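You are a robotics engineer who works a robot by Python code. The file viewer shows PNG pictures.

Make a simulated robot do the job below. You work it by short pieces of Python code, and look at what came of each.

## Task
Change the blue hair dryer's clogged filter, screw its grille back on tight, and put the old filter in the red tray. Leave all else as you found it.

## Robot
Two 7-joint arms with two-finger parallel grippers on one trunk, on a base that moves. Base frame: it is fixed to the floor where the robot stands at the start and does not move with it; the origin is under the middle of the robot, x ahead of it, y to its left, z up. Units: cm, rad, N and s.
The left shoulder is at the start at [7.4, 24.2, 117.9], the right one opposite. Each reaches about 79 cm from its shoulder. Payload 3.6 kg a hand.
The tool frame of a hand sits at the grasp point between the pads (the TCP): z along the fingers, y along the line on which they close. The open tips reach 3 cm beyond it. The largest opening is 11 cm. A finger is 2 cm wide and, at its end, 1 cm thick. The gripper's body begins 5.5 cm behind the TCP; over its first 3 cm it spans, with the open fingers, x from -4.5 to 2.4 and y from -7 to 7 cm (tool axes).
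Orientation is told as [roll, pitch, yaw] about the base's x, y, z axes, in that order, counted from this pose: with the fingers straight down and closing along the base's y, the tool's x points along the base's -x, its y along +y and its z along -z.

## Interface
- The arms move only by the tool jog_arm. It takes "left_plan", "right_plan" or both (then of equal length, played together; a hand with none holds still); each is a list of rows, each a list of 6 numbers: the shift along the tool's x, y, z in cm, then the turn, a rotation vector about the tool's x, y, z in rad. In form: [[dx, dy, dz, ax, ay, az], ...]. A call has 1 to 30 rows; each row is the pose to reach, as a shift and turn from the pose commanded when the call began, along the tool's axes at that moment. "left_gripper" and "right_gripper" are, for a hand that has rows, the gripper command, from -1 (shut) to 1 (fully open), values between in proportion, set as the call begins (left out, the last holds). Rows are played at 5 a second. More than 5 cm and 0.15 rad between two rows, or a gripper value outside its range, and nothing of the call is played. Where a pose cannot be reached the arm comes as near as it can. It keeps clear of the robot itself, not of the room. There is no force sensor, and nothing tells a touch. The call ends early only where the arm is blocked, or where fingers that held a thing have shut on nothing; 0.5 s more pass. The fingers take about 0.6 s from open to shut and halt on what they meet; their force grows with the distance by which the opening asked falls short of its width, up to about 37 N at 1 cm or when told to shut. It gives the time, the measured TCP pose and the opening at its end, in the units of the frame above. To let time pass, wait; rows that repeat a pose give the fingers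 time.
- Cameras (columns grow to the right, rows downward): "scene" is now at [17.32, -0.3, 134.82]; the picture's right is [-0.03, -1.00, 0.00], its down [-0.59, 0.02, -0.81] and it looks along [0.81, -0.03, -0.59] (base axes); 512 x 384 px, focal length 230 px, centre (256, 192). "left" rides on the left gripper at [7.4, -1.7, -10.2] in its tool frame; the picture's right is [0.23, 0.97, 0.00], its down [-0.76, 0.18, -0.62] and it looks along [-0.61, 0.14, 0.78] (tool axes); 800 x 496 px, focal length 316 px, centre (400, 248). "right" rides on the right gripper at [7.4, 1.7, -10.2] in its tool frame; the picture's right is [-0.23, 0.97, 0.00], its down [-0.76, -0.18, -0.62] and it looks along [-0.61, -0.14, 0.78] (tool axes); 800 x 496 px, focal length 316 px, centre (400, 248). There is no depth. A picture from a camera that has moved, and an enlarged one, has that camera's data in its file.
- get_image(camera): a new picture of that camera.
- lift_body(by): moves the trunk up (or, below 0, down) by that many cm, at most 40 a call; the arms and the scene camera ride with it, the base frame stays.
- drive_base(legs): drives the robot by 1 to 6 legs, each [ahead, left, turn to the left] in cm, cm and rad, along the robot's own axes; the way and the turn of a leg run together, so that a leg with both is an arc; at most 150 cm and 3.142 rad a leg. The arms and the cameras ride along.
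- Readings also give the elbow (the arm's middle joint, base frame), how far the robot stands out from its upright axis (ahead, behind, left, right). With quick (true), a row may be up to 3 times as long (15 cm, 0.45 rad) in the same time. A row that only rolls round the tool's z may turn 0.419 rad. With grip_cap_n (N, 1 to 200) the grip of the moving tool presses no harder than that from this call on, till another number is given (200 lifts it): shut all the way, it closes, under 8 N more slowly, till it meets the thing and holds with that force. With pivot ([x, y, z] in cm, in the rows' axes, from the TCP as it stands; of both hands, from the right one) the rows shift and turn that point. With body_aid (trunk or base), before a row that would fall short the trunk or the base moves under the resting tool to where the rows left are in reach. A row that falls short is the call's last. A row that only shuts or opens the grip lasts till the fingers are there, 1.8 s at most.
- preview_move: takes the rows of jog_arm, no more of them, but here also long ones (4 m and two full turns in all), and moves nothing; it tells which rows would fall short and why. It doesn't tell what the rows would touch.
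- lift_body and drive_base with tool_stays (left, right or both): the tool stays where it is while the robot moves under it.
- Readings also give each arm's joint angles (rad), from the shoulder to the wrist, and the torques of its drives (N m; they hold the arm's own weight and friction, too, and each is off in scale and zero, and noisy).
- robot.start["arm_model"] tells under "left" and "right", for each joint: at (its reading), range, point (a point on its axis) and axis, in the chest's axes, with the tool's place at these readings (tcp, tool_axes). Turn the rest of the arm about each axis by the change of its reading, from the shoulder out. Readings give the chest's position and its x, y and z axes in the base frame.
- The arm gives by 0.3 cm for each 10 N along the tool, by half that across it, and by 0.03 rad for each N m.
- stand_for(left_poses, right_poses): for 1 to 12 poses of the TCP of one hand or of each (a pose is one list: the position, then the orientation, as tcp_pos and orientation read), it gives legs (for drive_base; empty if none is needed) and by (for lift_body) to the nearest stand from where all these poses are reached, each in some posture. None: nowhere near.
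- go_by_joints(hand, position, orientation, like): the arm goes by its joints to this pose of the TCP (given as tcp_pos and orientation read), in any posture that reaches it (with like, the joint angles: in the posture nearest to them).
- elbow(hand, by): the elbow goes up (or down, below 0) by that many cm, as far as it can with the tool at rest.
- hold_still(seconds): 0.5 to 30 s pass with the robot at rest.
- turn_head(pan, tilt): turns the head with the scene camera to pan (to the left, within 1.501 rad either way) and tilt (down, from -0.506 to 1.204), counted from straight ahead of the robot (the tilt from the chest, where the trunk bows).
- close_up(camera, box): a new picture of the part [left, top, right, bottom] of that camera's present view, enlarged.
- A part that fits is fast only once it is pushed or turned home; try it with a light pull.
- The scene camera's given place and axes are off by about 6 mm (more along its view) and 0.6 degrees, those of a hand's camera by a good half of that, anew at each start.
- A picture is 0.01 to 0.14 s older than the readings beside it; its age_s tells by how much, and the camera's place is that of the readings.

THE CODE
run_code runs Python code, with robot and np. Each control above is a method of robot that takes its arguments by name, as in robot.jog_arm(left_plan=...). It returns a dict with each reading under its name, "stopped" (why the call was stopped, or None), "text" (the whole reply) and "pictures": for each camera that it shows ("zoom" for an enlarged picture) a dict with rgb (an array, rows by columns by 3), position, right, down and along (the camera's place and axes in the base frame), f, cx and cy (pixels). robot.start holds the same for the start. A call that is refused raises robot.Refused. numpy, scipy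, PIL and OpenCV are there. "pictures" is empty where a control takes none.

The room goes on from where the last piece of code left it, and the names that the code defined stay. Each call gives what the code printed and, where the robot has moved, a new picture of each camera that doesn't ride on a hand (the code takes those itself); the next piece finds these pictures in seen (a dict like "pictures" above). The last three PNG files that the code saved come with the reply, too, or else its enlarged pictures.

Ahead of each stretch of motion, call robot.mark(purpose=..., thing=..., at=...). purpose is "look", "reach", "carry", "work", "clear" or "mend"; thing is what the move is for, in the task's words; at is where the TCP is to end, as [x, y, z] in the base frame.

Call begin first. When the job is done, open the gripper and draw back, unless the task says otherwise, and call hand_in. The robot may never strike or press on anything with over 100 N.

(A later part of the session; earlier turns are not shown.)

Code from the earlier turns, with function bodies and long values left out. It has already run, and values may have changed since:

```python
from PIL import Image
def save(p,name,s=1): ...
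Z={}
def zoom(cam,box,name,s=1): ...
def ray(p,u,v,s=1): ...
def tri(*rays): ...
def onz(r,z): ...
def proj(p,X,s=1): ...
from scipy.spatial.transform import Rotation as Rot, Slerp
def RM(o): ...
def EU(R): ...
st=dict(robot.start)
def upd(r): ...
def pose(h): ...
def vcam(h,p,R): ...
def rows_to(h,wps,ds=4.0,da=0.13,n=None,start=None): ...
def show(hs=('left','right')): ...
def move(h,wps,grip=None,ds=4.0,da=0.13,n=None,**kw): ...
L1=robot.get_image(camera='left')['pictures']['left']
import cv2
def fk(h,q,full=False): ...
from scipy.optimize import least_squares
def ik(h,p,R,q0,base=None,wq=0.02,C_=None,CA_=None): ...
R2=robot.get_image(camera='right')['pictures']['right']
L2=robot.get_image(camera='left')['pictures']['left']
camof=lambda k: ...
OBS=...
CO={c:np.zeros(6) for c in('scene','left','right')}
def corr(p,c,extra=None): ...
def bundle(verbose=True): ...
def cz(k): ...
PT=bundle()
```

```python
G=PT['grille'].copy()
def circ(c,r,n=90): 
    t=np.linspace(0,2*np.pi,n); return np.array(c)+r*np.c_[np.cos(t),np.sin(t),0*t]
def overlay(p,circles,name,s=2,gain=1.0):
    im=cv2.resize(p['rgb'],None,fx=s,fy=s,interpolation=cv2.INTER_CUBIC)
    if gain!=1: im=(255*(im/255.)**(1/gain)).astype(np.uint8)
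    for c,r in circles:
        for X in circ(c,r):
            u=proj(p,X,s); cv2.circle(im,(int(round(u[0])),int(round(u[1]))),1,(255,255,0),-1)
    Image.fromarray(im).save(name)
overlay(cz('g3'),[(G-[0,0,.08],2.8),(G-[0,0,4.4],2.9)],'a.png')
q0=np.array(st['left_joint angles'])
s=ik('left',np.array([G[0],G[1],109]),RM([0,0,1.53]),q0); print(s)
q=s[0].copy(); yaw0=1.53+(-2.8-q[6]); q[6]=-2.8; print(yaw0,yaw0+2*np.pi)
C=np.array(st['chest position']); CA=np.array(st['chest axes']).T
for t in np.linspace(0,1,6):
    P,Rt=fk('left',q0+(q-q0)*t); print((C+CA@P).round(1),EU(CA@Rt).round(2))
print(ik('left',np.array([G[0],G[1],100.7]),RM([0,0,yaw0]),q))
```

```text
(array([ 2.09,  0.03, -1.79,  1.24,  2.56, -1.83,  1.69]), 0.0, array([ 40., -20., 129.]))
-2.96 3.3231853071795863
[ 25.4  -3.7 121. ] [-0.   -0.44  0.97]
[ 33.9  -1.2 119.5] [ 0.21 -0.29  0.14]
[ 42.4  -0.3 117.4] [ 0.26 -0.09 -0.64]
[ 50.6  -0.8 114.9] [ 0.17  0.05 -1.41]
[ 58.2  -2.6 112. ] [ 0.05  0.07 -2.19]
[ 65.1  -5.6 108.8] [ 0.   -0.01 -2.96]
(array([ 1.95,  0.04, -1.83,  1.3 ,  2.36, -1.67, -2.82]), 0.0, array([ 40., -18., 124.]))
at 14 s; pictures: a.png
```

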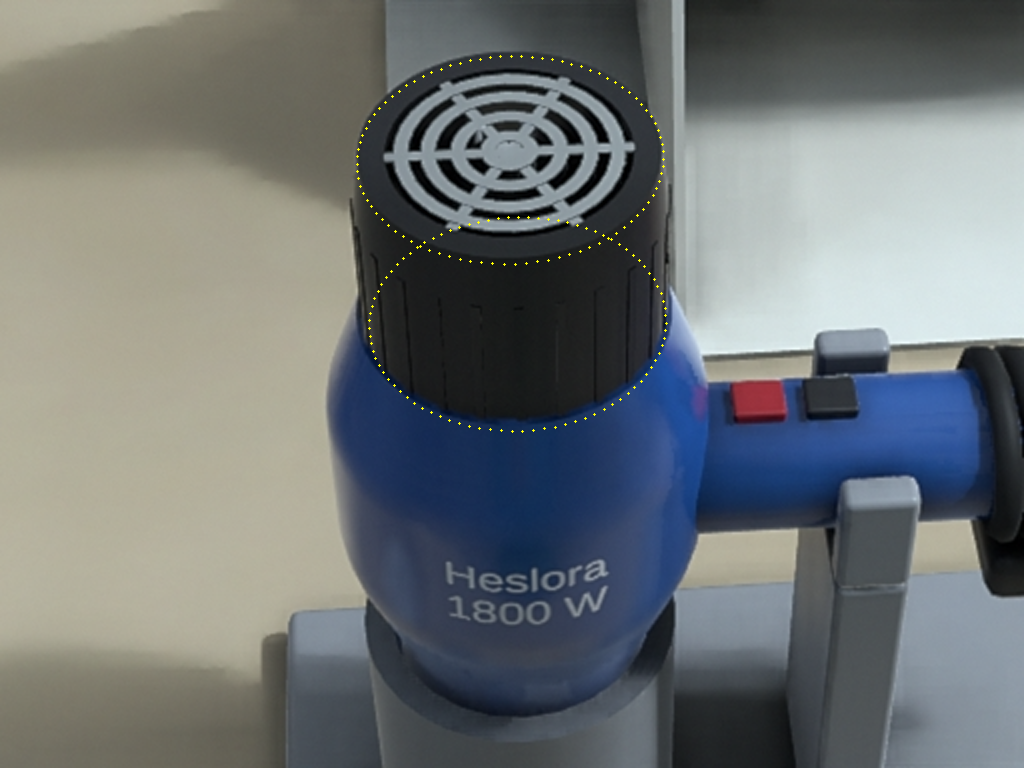

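```python
Y0=-2.9
wl=[([42.4,-3.5,117.2],RM([0.15,-0.1,-0.6])),([56,-5,112.5],RM([0.03,0.0,-2.0])),([G[0],G[1],107.5],RM([0,0,Y0]))]
rl=rows_to('left',wl,4.5,0.14); print(len(rl))
rr=rows_to('right',[([90,-18,112],RM([0,0,1.9]))],n=8); rr=rr+[rr[-1]]*(len(rl)-8)
print(robot.preview_move(left_plan=rl,right_plan=rr)['text'])
```

```text
28
left hand would fall short: row 23, 24, 25, 26, 27, 28 (row 23: joint 5, 7 at its end (1 is at the shoulder); short by 0.4 cm and 0.75 rad; another posture of the arm reaches the last pose; with body_aid the robot looks for a place from which the rows are in reach)
right hand would fall short: row 7, 8, 9, 10, 11, 12, 13, 14, 15, 16, 17, 18, 19, 20, 21, 22, 23, 24, 25, 26, 27, 28 (row 7: joint 7 at its end (1 is at the shoulder); short by 0.7 cm and 0.035 rad; another posture of the arm reaches the last pose; with body_aid the robot looks for a place from which the rows are in reach)
at 14 s; pictures: scene
```

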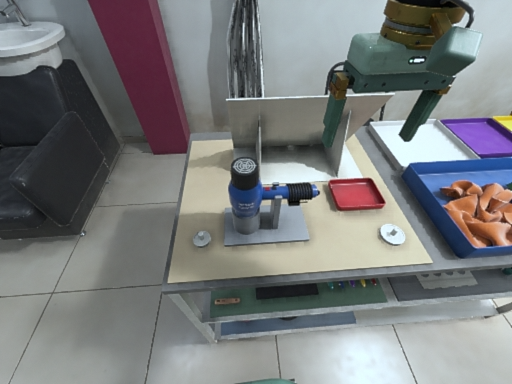

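```python
def gw(w): return float(np.clip(w/11*2-1,-1,1))
p=[91,-17,110]
robot.mark(purpose='clear',thing='the grille',at=p)
move('right',[(p,RM([0,0,1.35]))],grip=gw(4.0),ds=3)
p=[float(G[0]),float(G[1]),108.]
robot.mark(purpose='reach',thing='the grille',at=[p[0],p[1],100.7])
q=ik('left',np.array(p),RM([0,0,Y0]),np.array([2.08,0.06,-1.85,1.25,2.52,-1.75,-2.72]))[0]; print(q)
r=upd(robot.go_by_joints(hand='left',position=p,orientation=[0,0,Y0],like=[float(x) for x in q])); show()
Z['L3']=robot.get_image(camera='left')['pictures']['left']; save(Z['L3'],'a.png',1.5)
u=proj(Z['L3'],G); Z['Lg3']=zoom('left',[int(u[0]-130),int(u[1]-90),int(u[0]+130),int(u[1]+70)],'b.png',2)
overlay(cz('Lg3'),[(G,2.8),(G,0.05),(G-[0,0,4.1],2.85)],'b.png')
```

```text
[ 2.09  0.03 -1.82  1.25  2.55 -1.78 -2.76]
t 18.3 stopped None
left [65.16, -5.6, 107.93] [-0.002, 0.001, -2.9] w 10.99 
  q [2.046, 0.044, -1.747, 1.262, 2.506, -1.84, -2.709] 
  tq [15.87, 2.95, 6.86, -2.1, -0.12, -0.03, -0.17] elbow [39.77, -19.48, 127.39]
right [90.91, -17.11, 109.98] [0.004, -0.003, 1.356] w 4.03 
  q [2.126, 1.145, -1.653, 2.136, -2.009, 2.124, -2.649] 
  tq [8.89, -2.2, 6.34, -2.43, 0.0, -0.11, -0.01] elbow [113.61, -34.57, 123.96]
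at 18 s; pictures: scene, a.png, b.png
```

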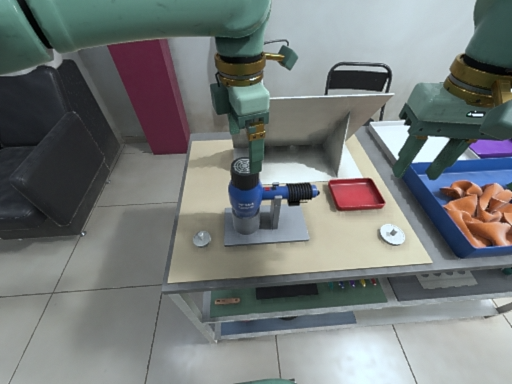

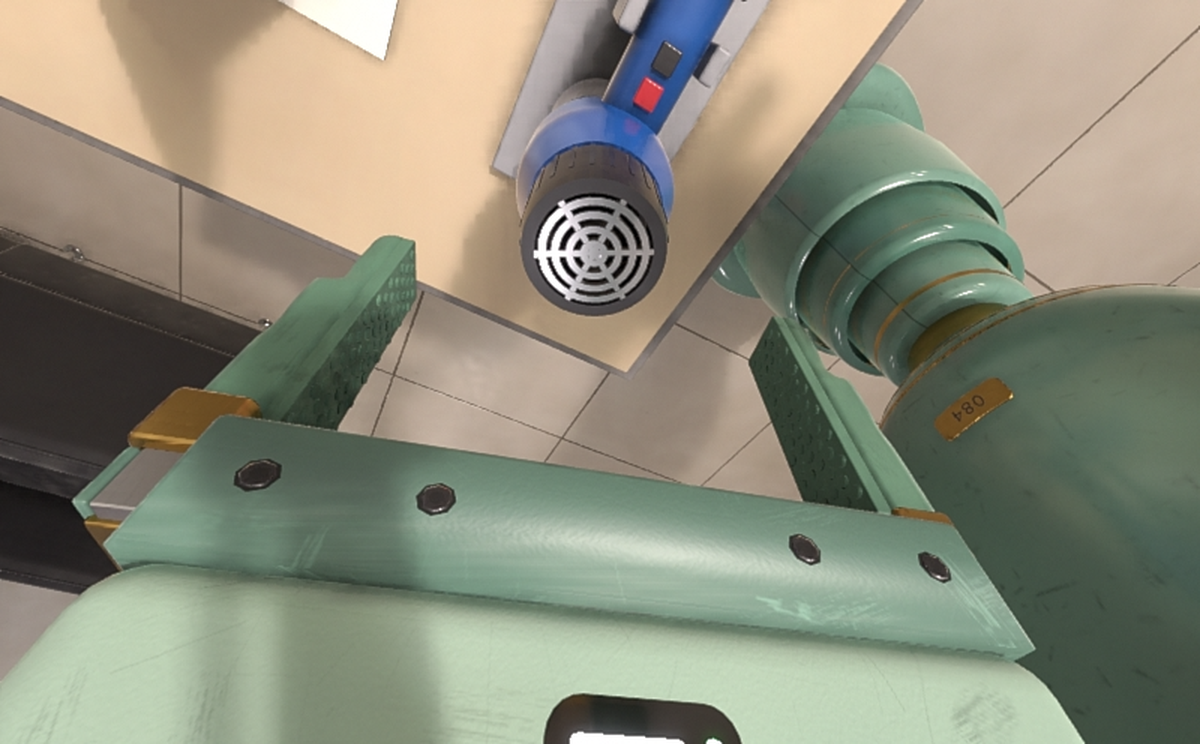

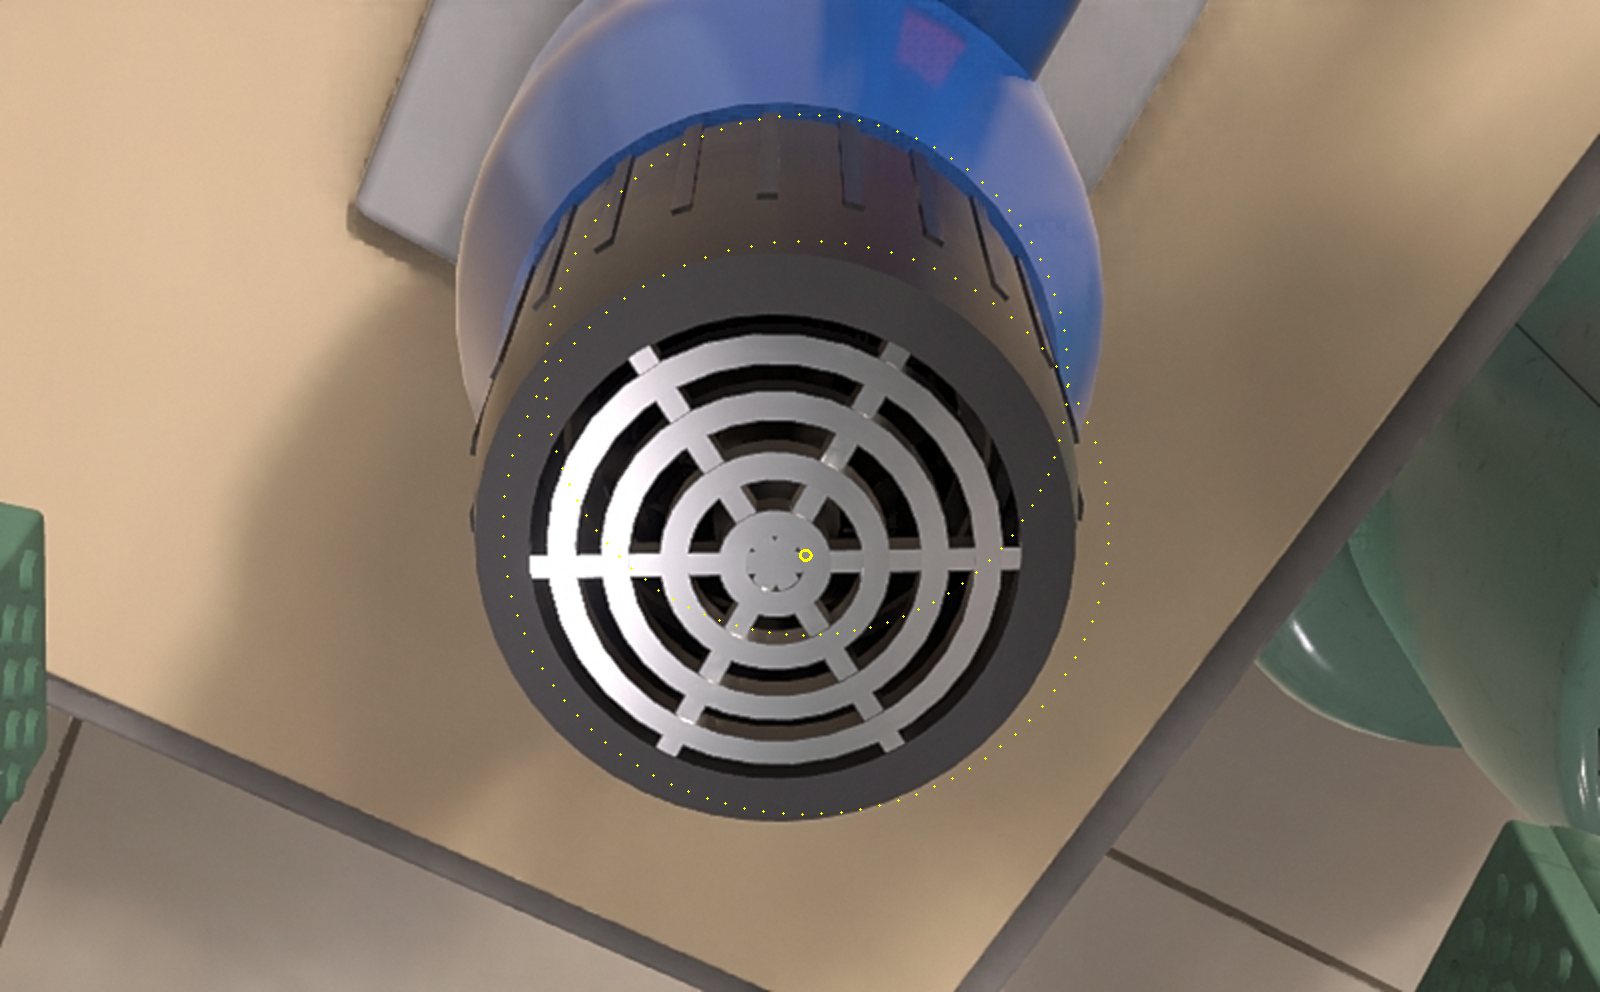

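```python
Z['Lf']=zoom('left',[230,140,570,350],'a.png',2)
Z['Rf']=zoom('right',[230,140,570,350],'b.png',2)
Z['sf']=zoom('scene',[195,80,305,190],'c.png',3)
TP={'Lf':pose('left'),'L3':pose('left'),'Rf':pose('right')}
for k,h,nm,s in [('Lf','left','a.png',2),('Rf','right','b.png',2),('sf','left','c.png',3)]:
    p,R=pose(h); w=st[h+'_grip_width']/2
    overlay(cz(k),[(p+R@np.array([a,b,3.0]),0.02) for a in(-1,1) for b in(-w,w)],nm,s,1.4)
```

```text
at 18 s; pictures: a.png, b.png, c.png
```

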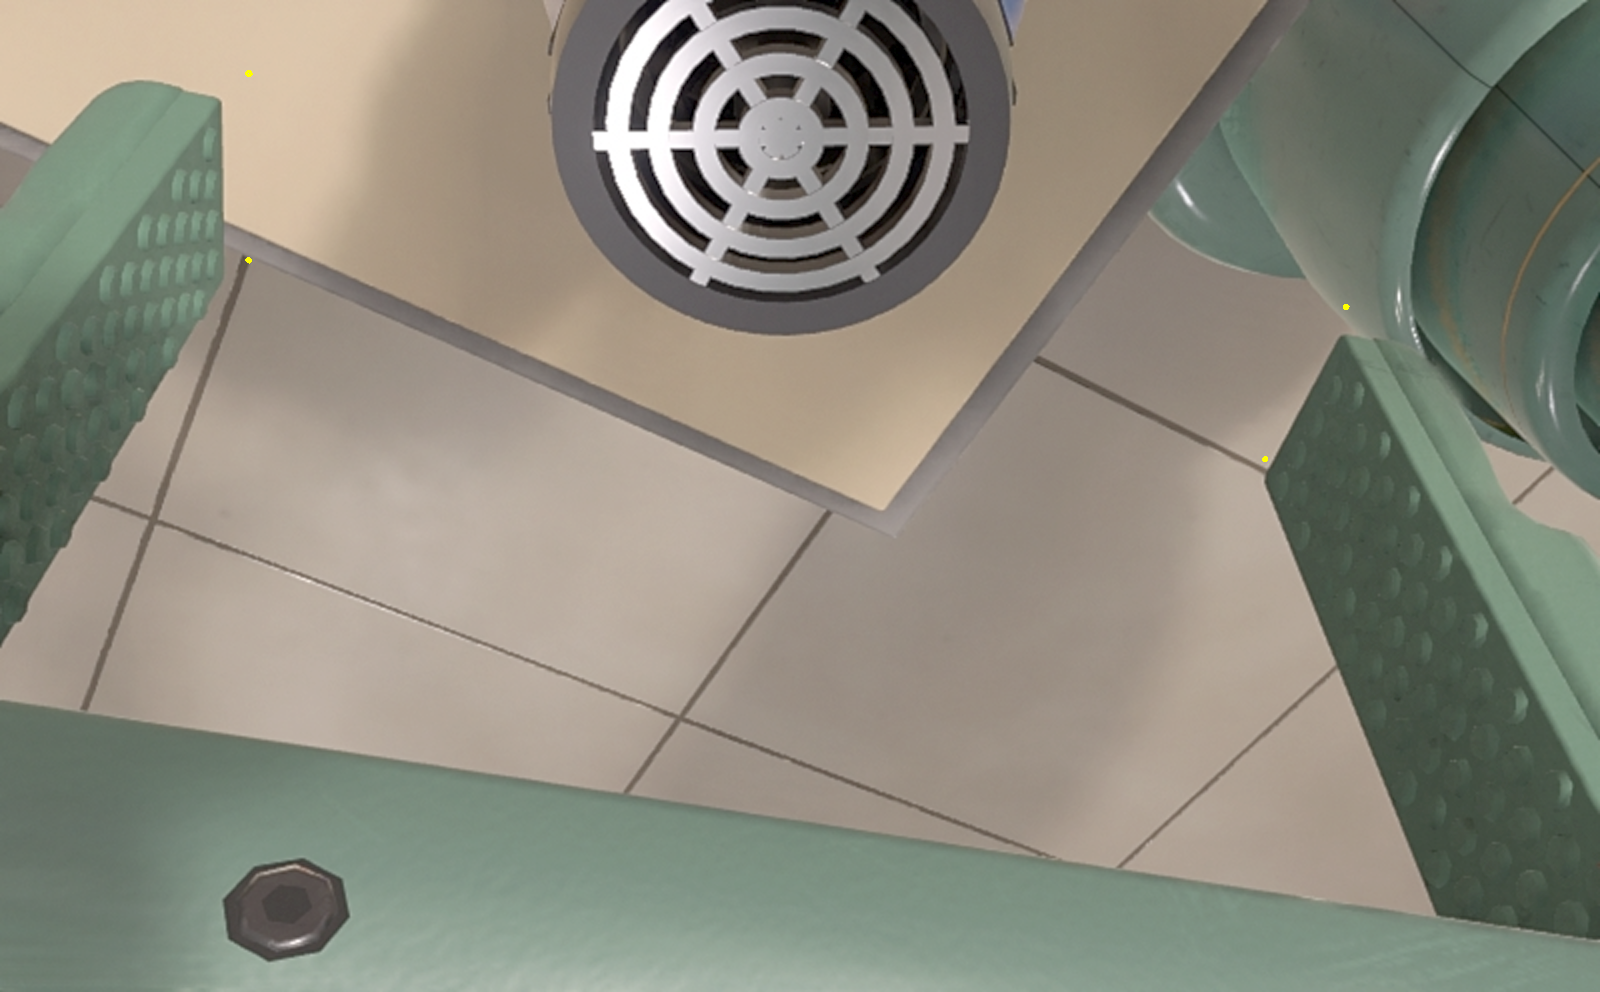

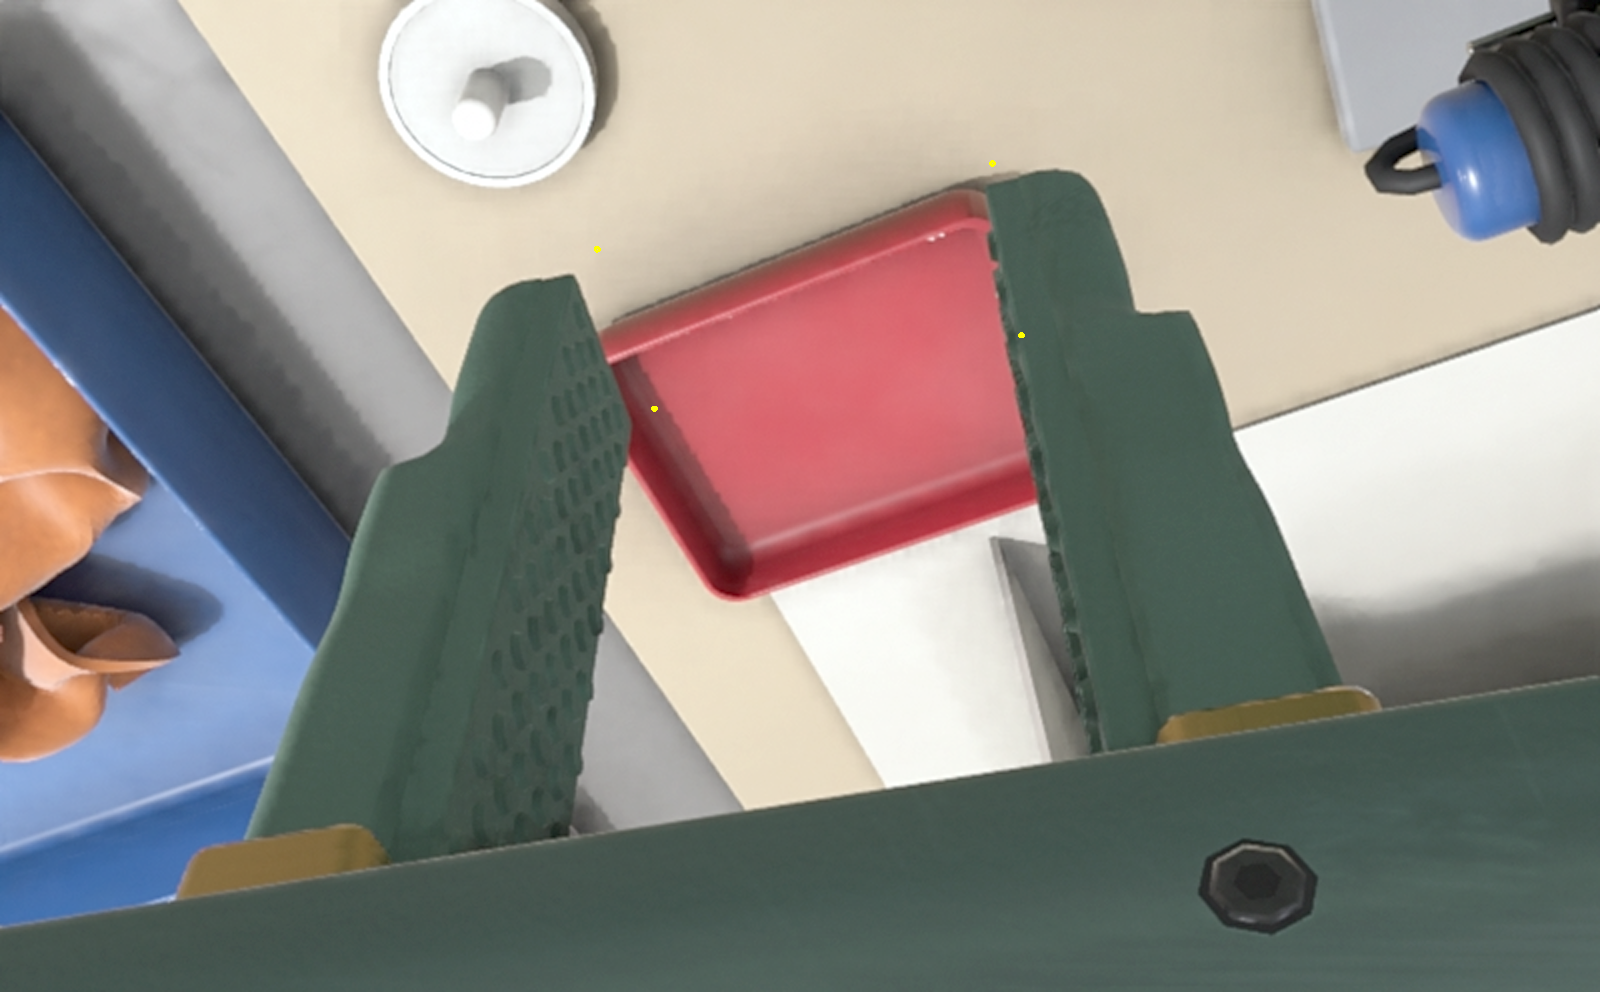

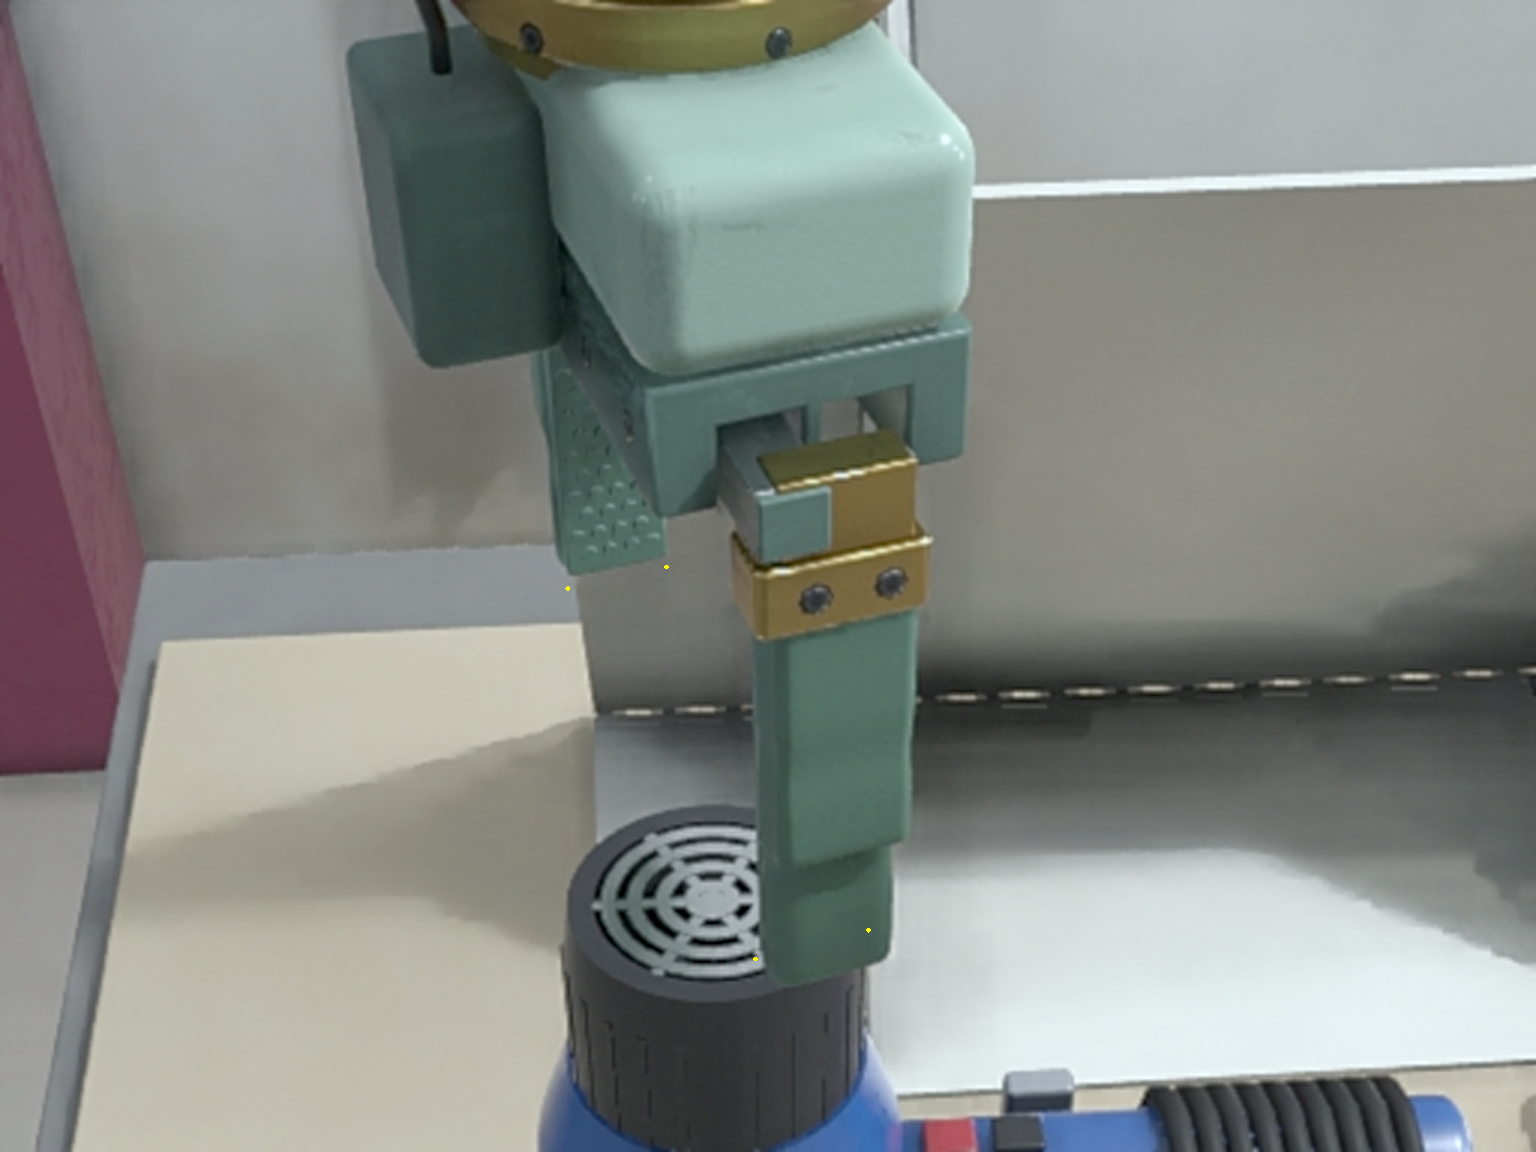

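```python
pl=(*pose('left'),10.99); pr=(*pose('right'),4.03); pr2=(np.array([82.9,-13.74,114.66]),RM([0,0.001,1.569]),11.02)
TOBS=[('Lf',pl,True,('t',1,-1),220,98,2),('Lf',pl,True,('t',-1,-1),223,279,2),('Lf',pl,True,('t',1,1),1340,335,2),('Lf',pl,True,('t',-1,1),1265,481,2),
('Rf',pr,True,('t',1,-1),575,274,2),('Rf',pr,True,('t',-1,-1),631,428,2),('Rf',pr,True,('t',1,1),987,185,2),
('sf',pl,False,('t',-1,-1),570,575,3),('sf',pl,False,('t',1,-1),664,555,3),
('rf',pr2,False,('t',1,-1),853,753,2.5),('rf',pr2,False,('t',-1,-1),796,691,2.5),('rf',pr2,False,('t',1,1),228,798,2.5),
('Rg2',pr2,True,('t',1,1),368,720,2),('Rg2',pr2,True,('t',-1,1),370,918,2),('Rt2',pr2,True,('t',1,-1),668,822,2),('Rt2',pr2,True,('t',-1,-1),751,985,2),
('rf',pr2,False,('s',2,1),519,269,2.5),('rf',pr2,False,('s',1,1),673,262,2.5),('rf',pr2,False,('s',1,-1),1037,244,2.5),('rf',pr2,False,('s',2,-1),1184,237,2.5),
('R2',pr2,True,('s',2,-1),270,558,1.5),('R2',pr2,True,('s',1,-1),395,541,1.5),('R2',pr2,True,('s',1,1),746,492,1.5),('R2',pr2,True,('s',2,1),914,467,1.5),
('L3',pl,True,('s',2,-1),257,474,1.5),('L3',pl,True,('s',1,-1),436,498,1.5),('L3',pl,True,('s',1,1),804,548,1.5),('L3',pl,True,('s',2,1),934,567,1.5)]
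OBS['grille']+=[('Lg3',775,563,2)]
OBS['pnl']+=[('Lg3',358,212,2)]
OBS['cardc']+=[('L3',383,59,1.5)]
OBS['stem2']+=[('Rf',473,121,2)]
OBS['tri2']+=[('Rf',994,538,2)]
def bundle():
    names=list(OBS); cams=['scene','left','right']
    vid=lambda k:(camof(k),)+tuple(np.round(Z[k]['position'],2))
    views=sorted({vid(o[0]) for n in names for o in OBS[n]}|{vid(o[0]) for o in TOBS})
    X0=np.array([tri(*[ray(Z[k],u,v,s) for k,u,v,s in OBS[n]])[0] for n in names])
    sig={'scene':[.35,.35,.6,.007,.007,.007],'left':[.2,.2,.3,.004,.004,.004],'right':[.2,.2,.3,.004,.004,.004]}
    sv=np.array([.06,.06,.06,.0012,.0012,.0012]); nv=len(views)
    g0=np.array([1.0,0,3.0,2.3,-6.4,3,5.5]); gs=np.array([.1,.05,.1,.5,.5,1,1])
    def f(x):
        g=x[-7:]; c=x[:18].reshape(3,6); e=x[18:18+6*nv].reshape(-1,6); X=x[18+6*nv:-7].reshape(-1,3); r=[]
        for i,n in enumerate(names):
            for k,u,v,s in OBS[n]:
                p=corr(Z[k],c[cams.index(camof(k))],e[views.index(vid(k))])
                r+=list((proj(p,X[i],s)-[u,v])/2.0)
        for k,(P,R,w),own,(ty,a,b),u,v,s in TOBS:
            p=corr(Z[k],c[cams.index(camof(k))],None if own else e[views.index(vid(k))])
            l=[a*g[0],b*(w/2+g[1]),g[2]] if ty=='t' else [g[3],b*g[4+a],g[4]]
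            r+=list((proj(p,P+R@np.array(l),s)-[u,v])/(2.5 if own else 4))
        for i,cn in enumerate(cams): r+=list(c[i]/sig[cn])
        r+=list((e/sv).ravel())+list((g-g0)/gs)
        return np.array(r)
    s=least_squares(f,np.r_[np.zeros(18+6*nv),X0.ravel(),g0])
    sd=np.sqrt(np.diag(np.linalg.inv(s.jac.T@s.jac)))
    for i,cn in enumerate(cams): CO[cn]=s.x[6*i:6*i+6]; print(cn,CO[cn].round(4),sd[6*i:6*i+6].round(3))
    X=s.x[18+6*nv:-7].reshape(-1,3); SD=sd[18+6*nv:-7].reshape(-1,3)
    for n,x,d in zip(names,X,SD): print(n,x.round(2),d.round(2))
    print('g',s.x[-7:].round(2),'cost',2*s.cost,len(s.fun)-len(s.x),'max',abs(s.fun).max(),nv)
    return dict(zip(names,X))
np.set_printoptions(suppress=True)
PT=bundle()
```

```text
scene [ 0.0417  0.2284  0.5748  0.0002 -0.0018 -0.0072] [0.083 0.101 0.102 0.002 0.002 0.001]
left [ 0.1397 -0.1728 -0.0821  0.0002 -0.0019 -0.0017] [0.021 0.052 0.072 0.001 0.001 0.001]
right [ 0.0799 -0.0924 -0.3805  0.0049 -0.0018  0.0039] [0.024 0.054 0.074 0.002 0.001 0.001]
grille [ 65.09  -5.54 100.99] [0.04 0.04 0.09]
stem [52.99 -8.64 82.18] [0.05 0.05 0.1 ]
stem2 [102.72 -12.98  82.02] [0.11 0.07 0.17]
cardc [62.2   9.54 79.19] [0.06 0.05 0.12]
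cardf [104.45   8.09  78.95] [1.05 0.26 0.63]
pnl [59.18  0.54 80.03] [0.04 0.04 0.11]
pnr [ 58.79 -11.23  79.99] [0.05 0.05 0.11]
pfr [ 80.53 -12.02  79.91] [0.06 0.07 0.16]
mat [109.28 -21.14  78.8 ] [0.15 0.08 0.2 ]
tri1 [70.57 10.26 79.26] [0.15 0.08 0.2 ]
tri2 [95.92  9.36 79.16] [0.09 0.08 0.15]
g [ 0.97  0.11  2.97  2.28 -6.38  2.56  4.67] cost 243.37728635555808 127 max 6.845894078243328 10
at 18 s; pictures: none, as the robot has not moved
```

```python
G=PT['grille'].copy()
CMD={'left':(np.array([65.13,-5.62,108.]),RM([0,0,Y0])),'right':(np.array([91.,-17,110]),RM([0,0,1.35]))}
def play(h,rows,grip=None,**kw):
    a={h+'_plan':rows}
    if grip is not None: a[h+'_gripper']=grip
    r=upd(robot.jog_arm(**a,**kw))
    p,R=CMD[h]; CMD[h]=(p+R@np.array(rows[-1][:3]),R@Rot.from_rotvec(rows[-1][3:]).as_matrix())
    extra=[l for l in r['text'].split('\n') if l.split(':')[0] not in robot.start]
    if r['stopped'] or extra: print('NOTE',r['stopped'],extra)
    return r
def move(h,wps,grip=None,ds=4.0,da=0.13,n=None,**kw):
    return play(h,rows_to(h,wps,ds,da,n,start=CMD[h]),grip,**kw)
def twist(h,ang,dz=0,step=0.4,**kw):
    n=int(np.ceil(abs(ang)/step))
    return play(h,[[0,0,-dz*i/n,0,0,-ang*i/n] for i in range(1,n+1)],**kw)
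pg=[float(G[0]),float(G[1]),100.6]
robot.mark(purpose='reach',thing='the grille',at=pg)
move('left',[(pg,RM([0,0,Y0]))],grip=gw(7.5),ds=2); show(['left'])
play('left',[[0]*6],grip=-1); show(['left'])
Z['g4']=zoom('scene',[205,150,335,250],'a.png',2.5)
print(robot.preview_move(left_plan=[[0,0,-0.02*i,0,0,-0.4*i] for i in range(1,16)])['text'])
if 5.2<st['left_grip_width']<6.1:
    robot.mark(purpose='work',thing='unscrew the grille',at=pg)
    twist('left',0.45,0.02,step=0.12); show(['left'])
    Z['g5']=zoom('scene',[205,150,335,250],'b.png',2.5)
```

```text
NOTE None ["left joints allow a turn about the tool's z of: [0.873, -6.109]"]
t 19.7 stopped None
left [65.15, -5.47, 100.77] [-0.002, 0.001, -2.9] w 7.49 
  q [1.833, 0.065, -1.669, 1.309, 2.274, -1.827, -2.66] 
  tq [17.2, 1.65, 7.13, -0.17, -0.1, 0.08, -0.18] elbow [38.73, -17.57, 120.98]
NOTE None ["left joints allow a turn about the tool's z of: [0.873, -6.109]"]
t 20.7 stopped None
left [65.13, -5.48, 100.74] [-0.004, 0.001, -2.9] w 5.83 
  q [1.833, 0.066, -1.67, 1.312, 2.272, -1.827, -2.658] 
  tq [17.28, 0.98, 7.54, -0.07, 0.03, 0.03, -0.16] elbow [38.73, -17.57, 120.98]
every row is in reach
NOTE None ["left joints allow a turn about the tool's z of: [1.222, -5.76]"]
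t 21.9 stopped None
left [65.1, -5.5, 100.58] [-0.002, -0.003, -2.453] w 5.83 
  q [1.881, 0.058, -1.74, 1.304, 2.309, -1.759, -2.255] 
  tq [17.26, 1.44, 7.38, -0.69, 0.11, 0.28, -0.18] elbow [39.04, -17.9, 122.23]
at 22 s; pictures: scene, a.png, b.png
```

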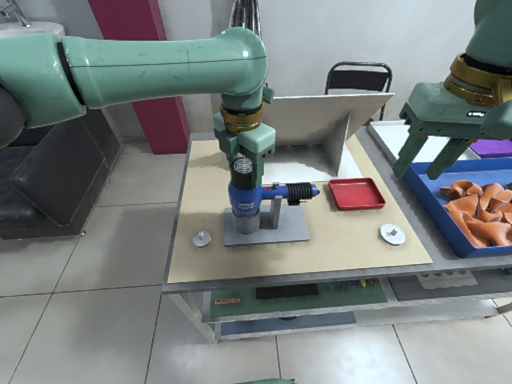

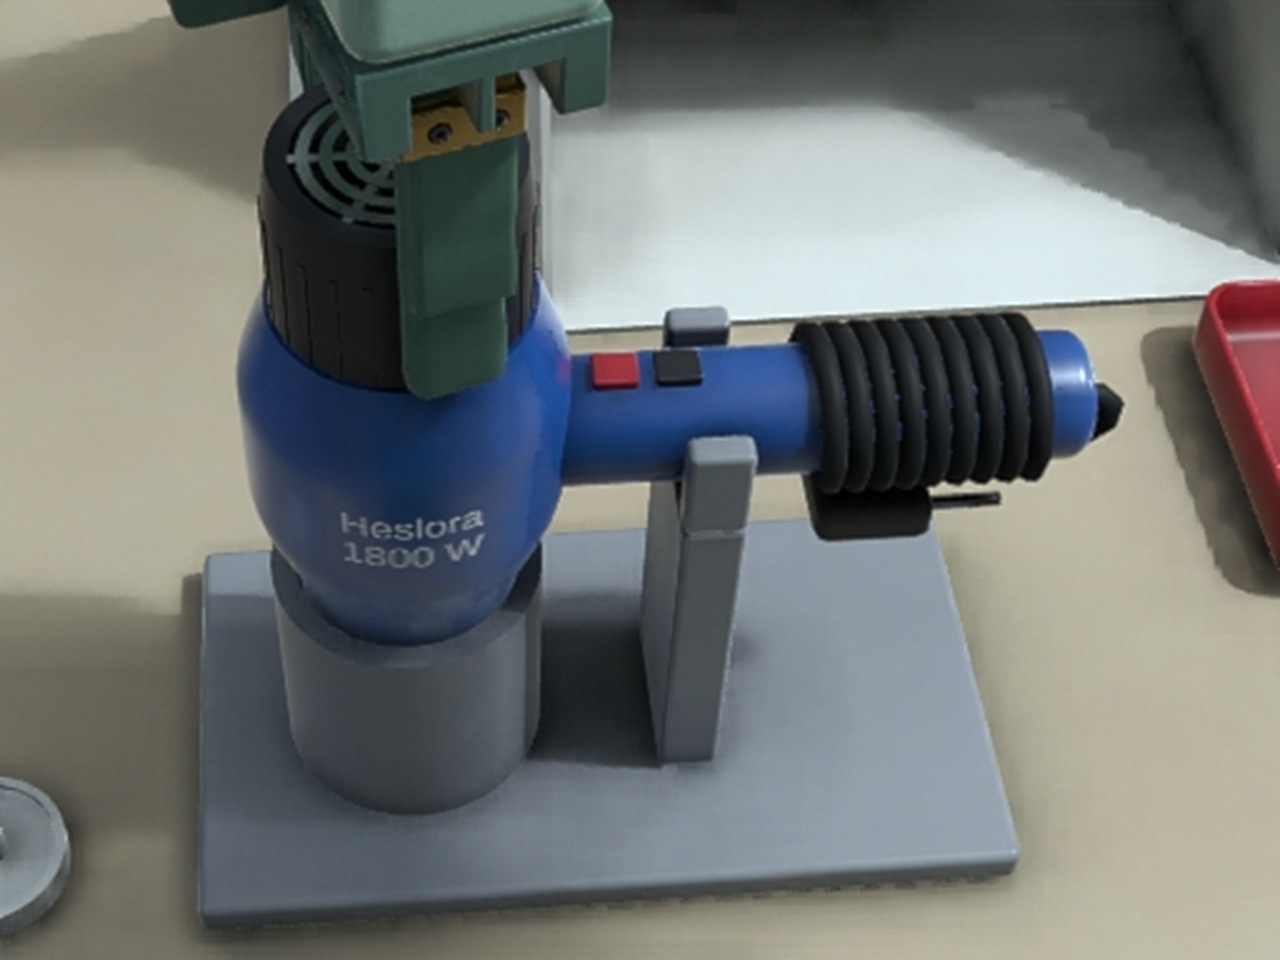

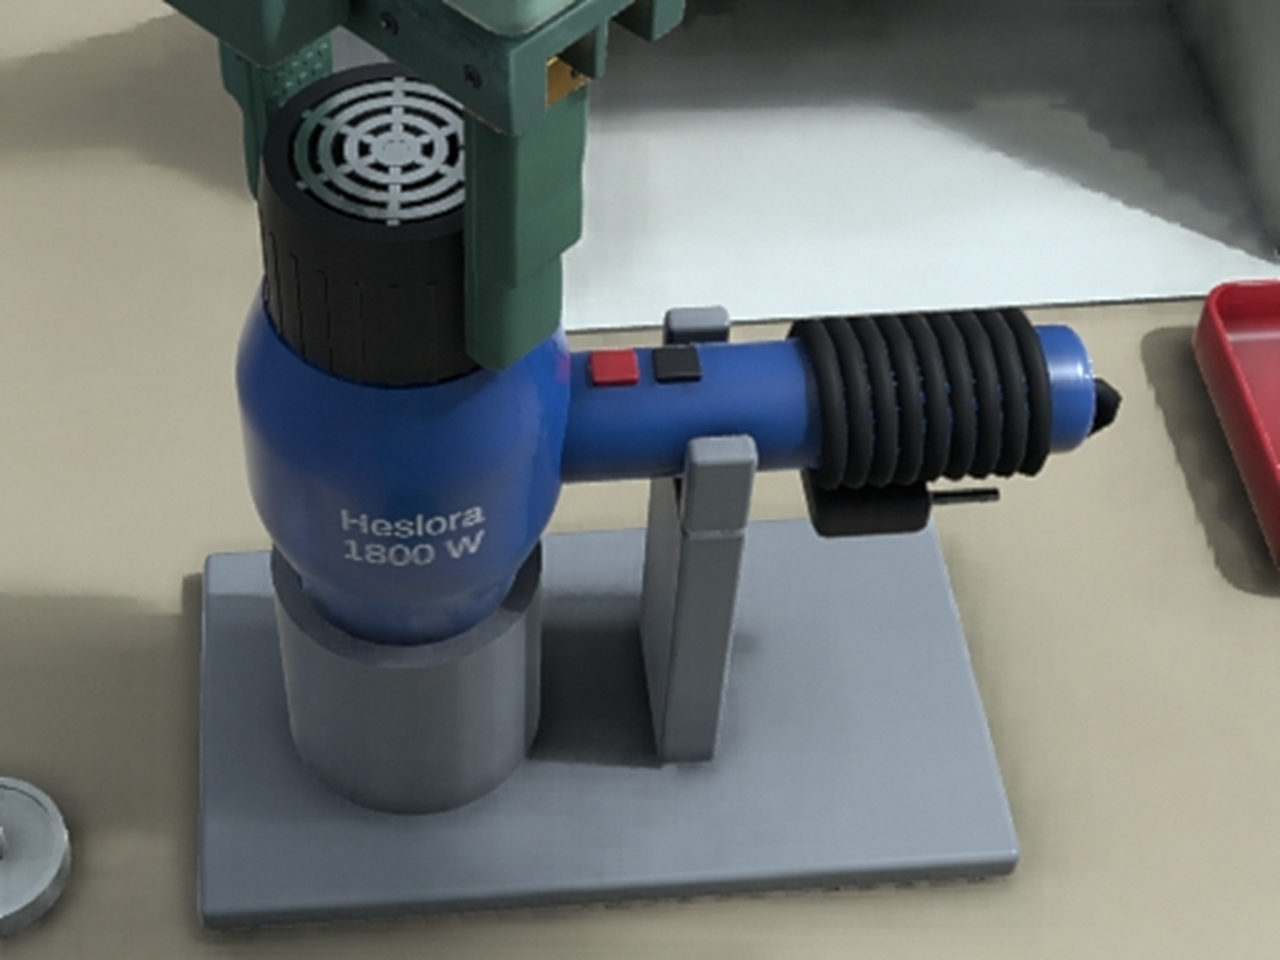

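```python
Z['Lh0']=zoom('left',[270,190,480,320],'c.png',1.5)
twist('left',np.pi,0.2); show(['left'])
Z['g6']=zoom('scene',[205,150,335,250],'a.png',2.5)
u=proj(corr(robot.get_image(camera='right')['pictures']['right'],'right'),G-[0,0,4]); print(u)
RB=[int(u[0]-100),int(u[1]-62),min(800,int(u[0]+100)),int(u[1]+62)]
Z['Rs1']=zoom('right',RB,'b.png',1.5)
```

```text
NOTE None ["left joints allow a turn about the tool's z of: [4.363, -2.618]"]
t 24.1 stopped None
left [65.17, -5.51, 100.82] [0.012, 0.006, 0.694] w 5.82 
  q [2.093, -0.019, -2.053, 1.304, 2.501, -1.478, 0.7] 
  tq [16.35, 2.5, 7.37, -2.3, 0.53, 0.61, -0.17] elbow [41.12, -19.49, 127.9]
[790.62165374 121.88541774]
at 24 s; pictures: scene, c.png, a.png, b.png
```

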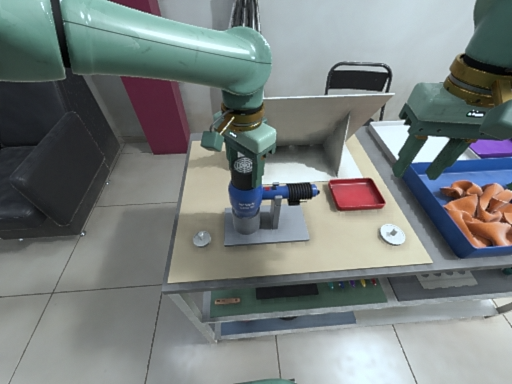

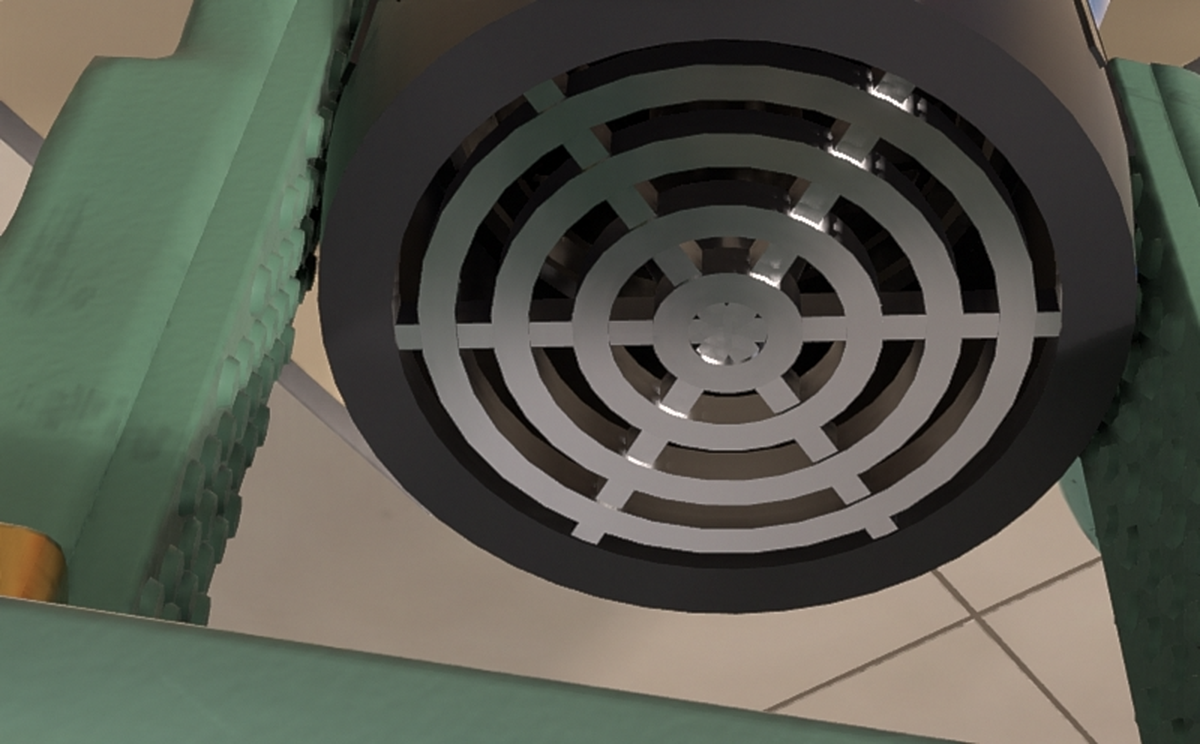

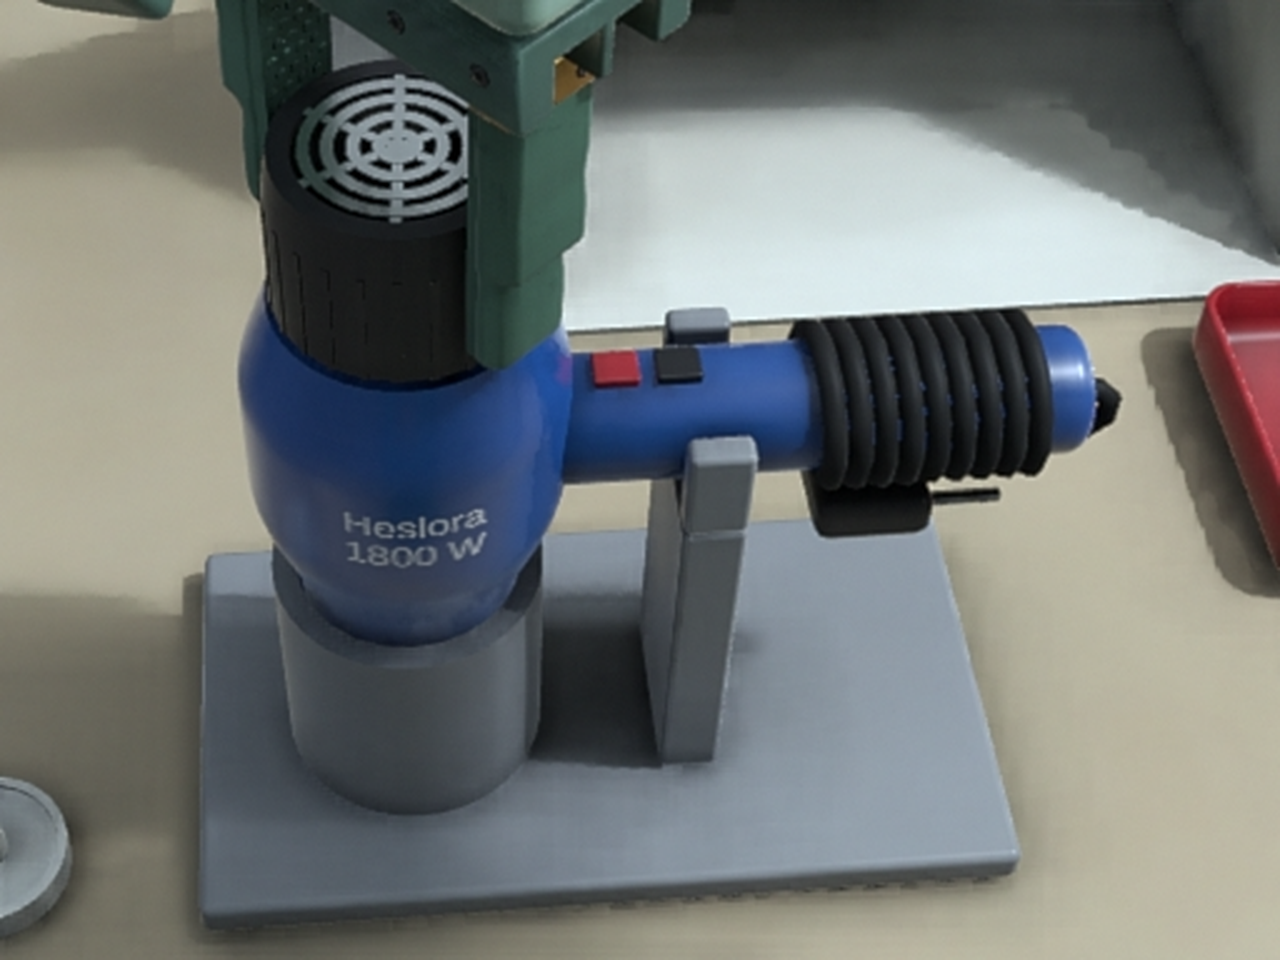

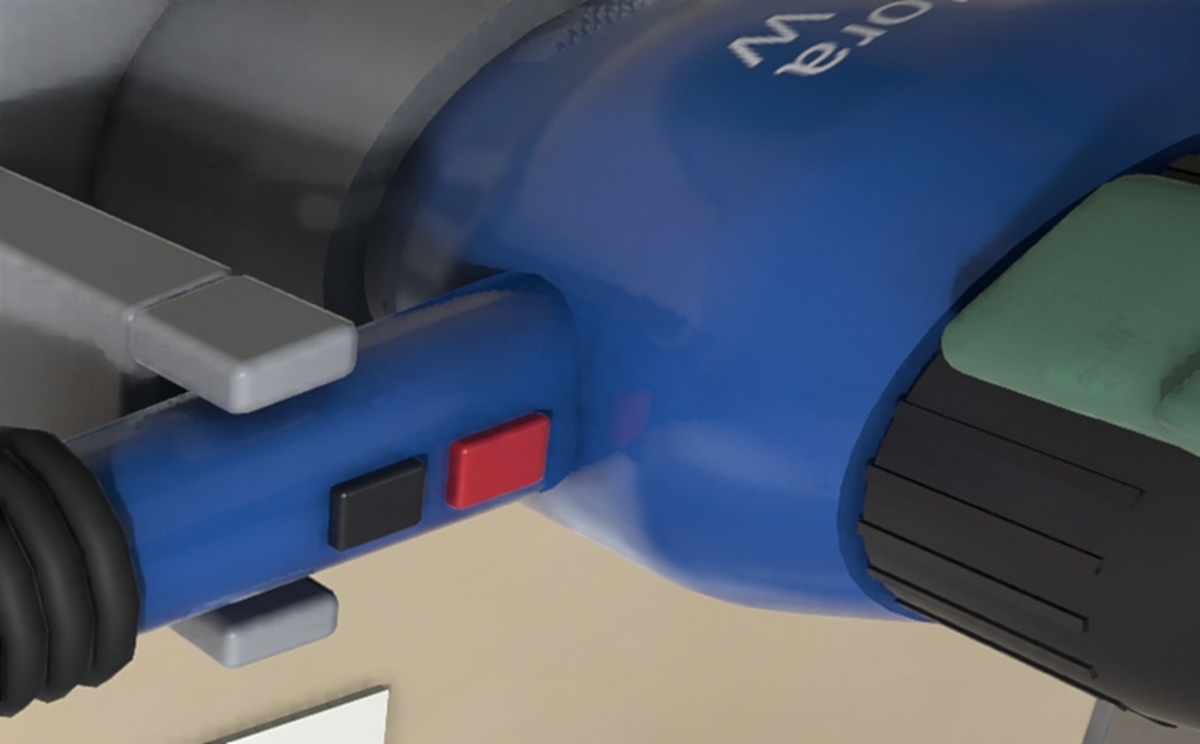

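```python
twist('left',2.35,0.1); show(['left'])
Z['g7']=zoom('scene',[205,150,335,250],'a.png',2.5)
play('left',[[0,0,-0.25,0,0,0],[0,0,-0.5,0,0,0]]); show(['left'])
Z['g8']=zoom('scene',[205,150,335,250],'b.png',2.5)
Z['Rs2']=zoom('right',RB,'c.png',1.5)
```

```text
NOTE None ["left joints allow a turn about the tool's z of: [6.283, -0.175]"]
t 25.8 stopped None
left [65.25, -5.38, 100.97] [0.004, -0.008, 3.04] w 5.82 
  q [2.19, -0.079, -2.206, 1.297, 2.648, -1.356, 2.916] 
  tq [16.27, 3.9, 6.27, -3.44, 0.08, 0.73, -0.17] elbow [42.94, -20.7, 130.51]
NOTE None ["left joints allow a turn about the tool's z of: [6.283, -0.175]"]
t 26.4 stopped None
left [65.17, -5.62, 101.23] [0.002, -0.01, 3.039] w 5.82 
  q [2.197, -0.079, -2.204, 1.304, 2.649, -1.36, 2.92] 
  tq [18.94, 4.58, 7.04, -4.45, 0.08, 0.16, -0.22] elbow [42.88, -20.56, 130.58]
at 26 s; pictures: scene, a.png, b.png, c.png
```

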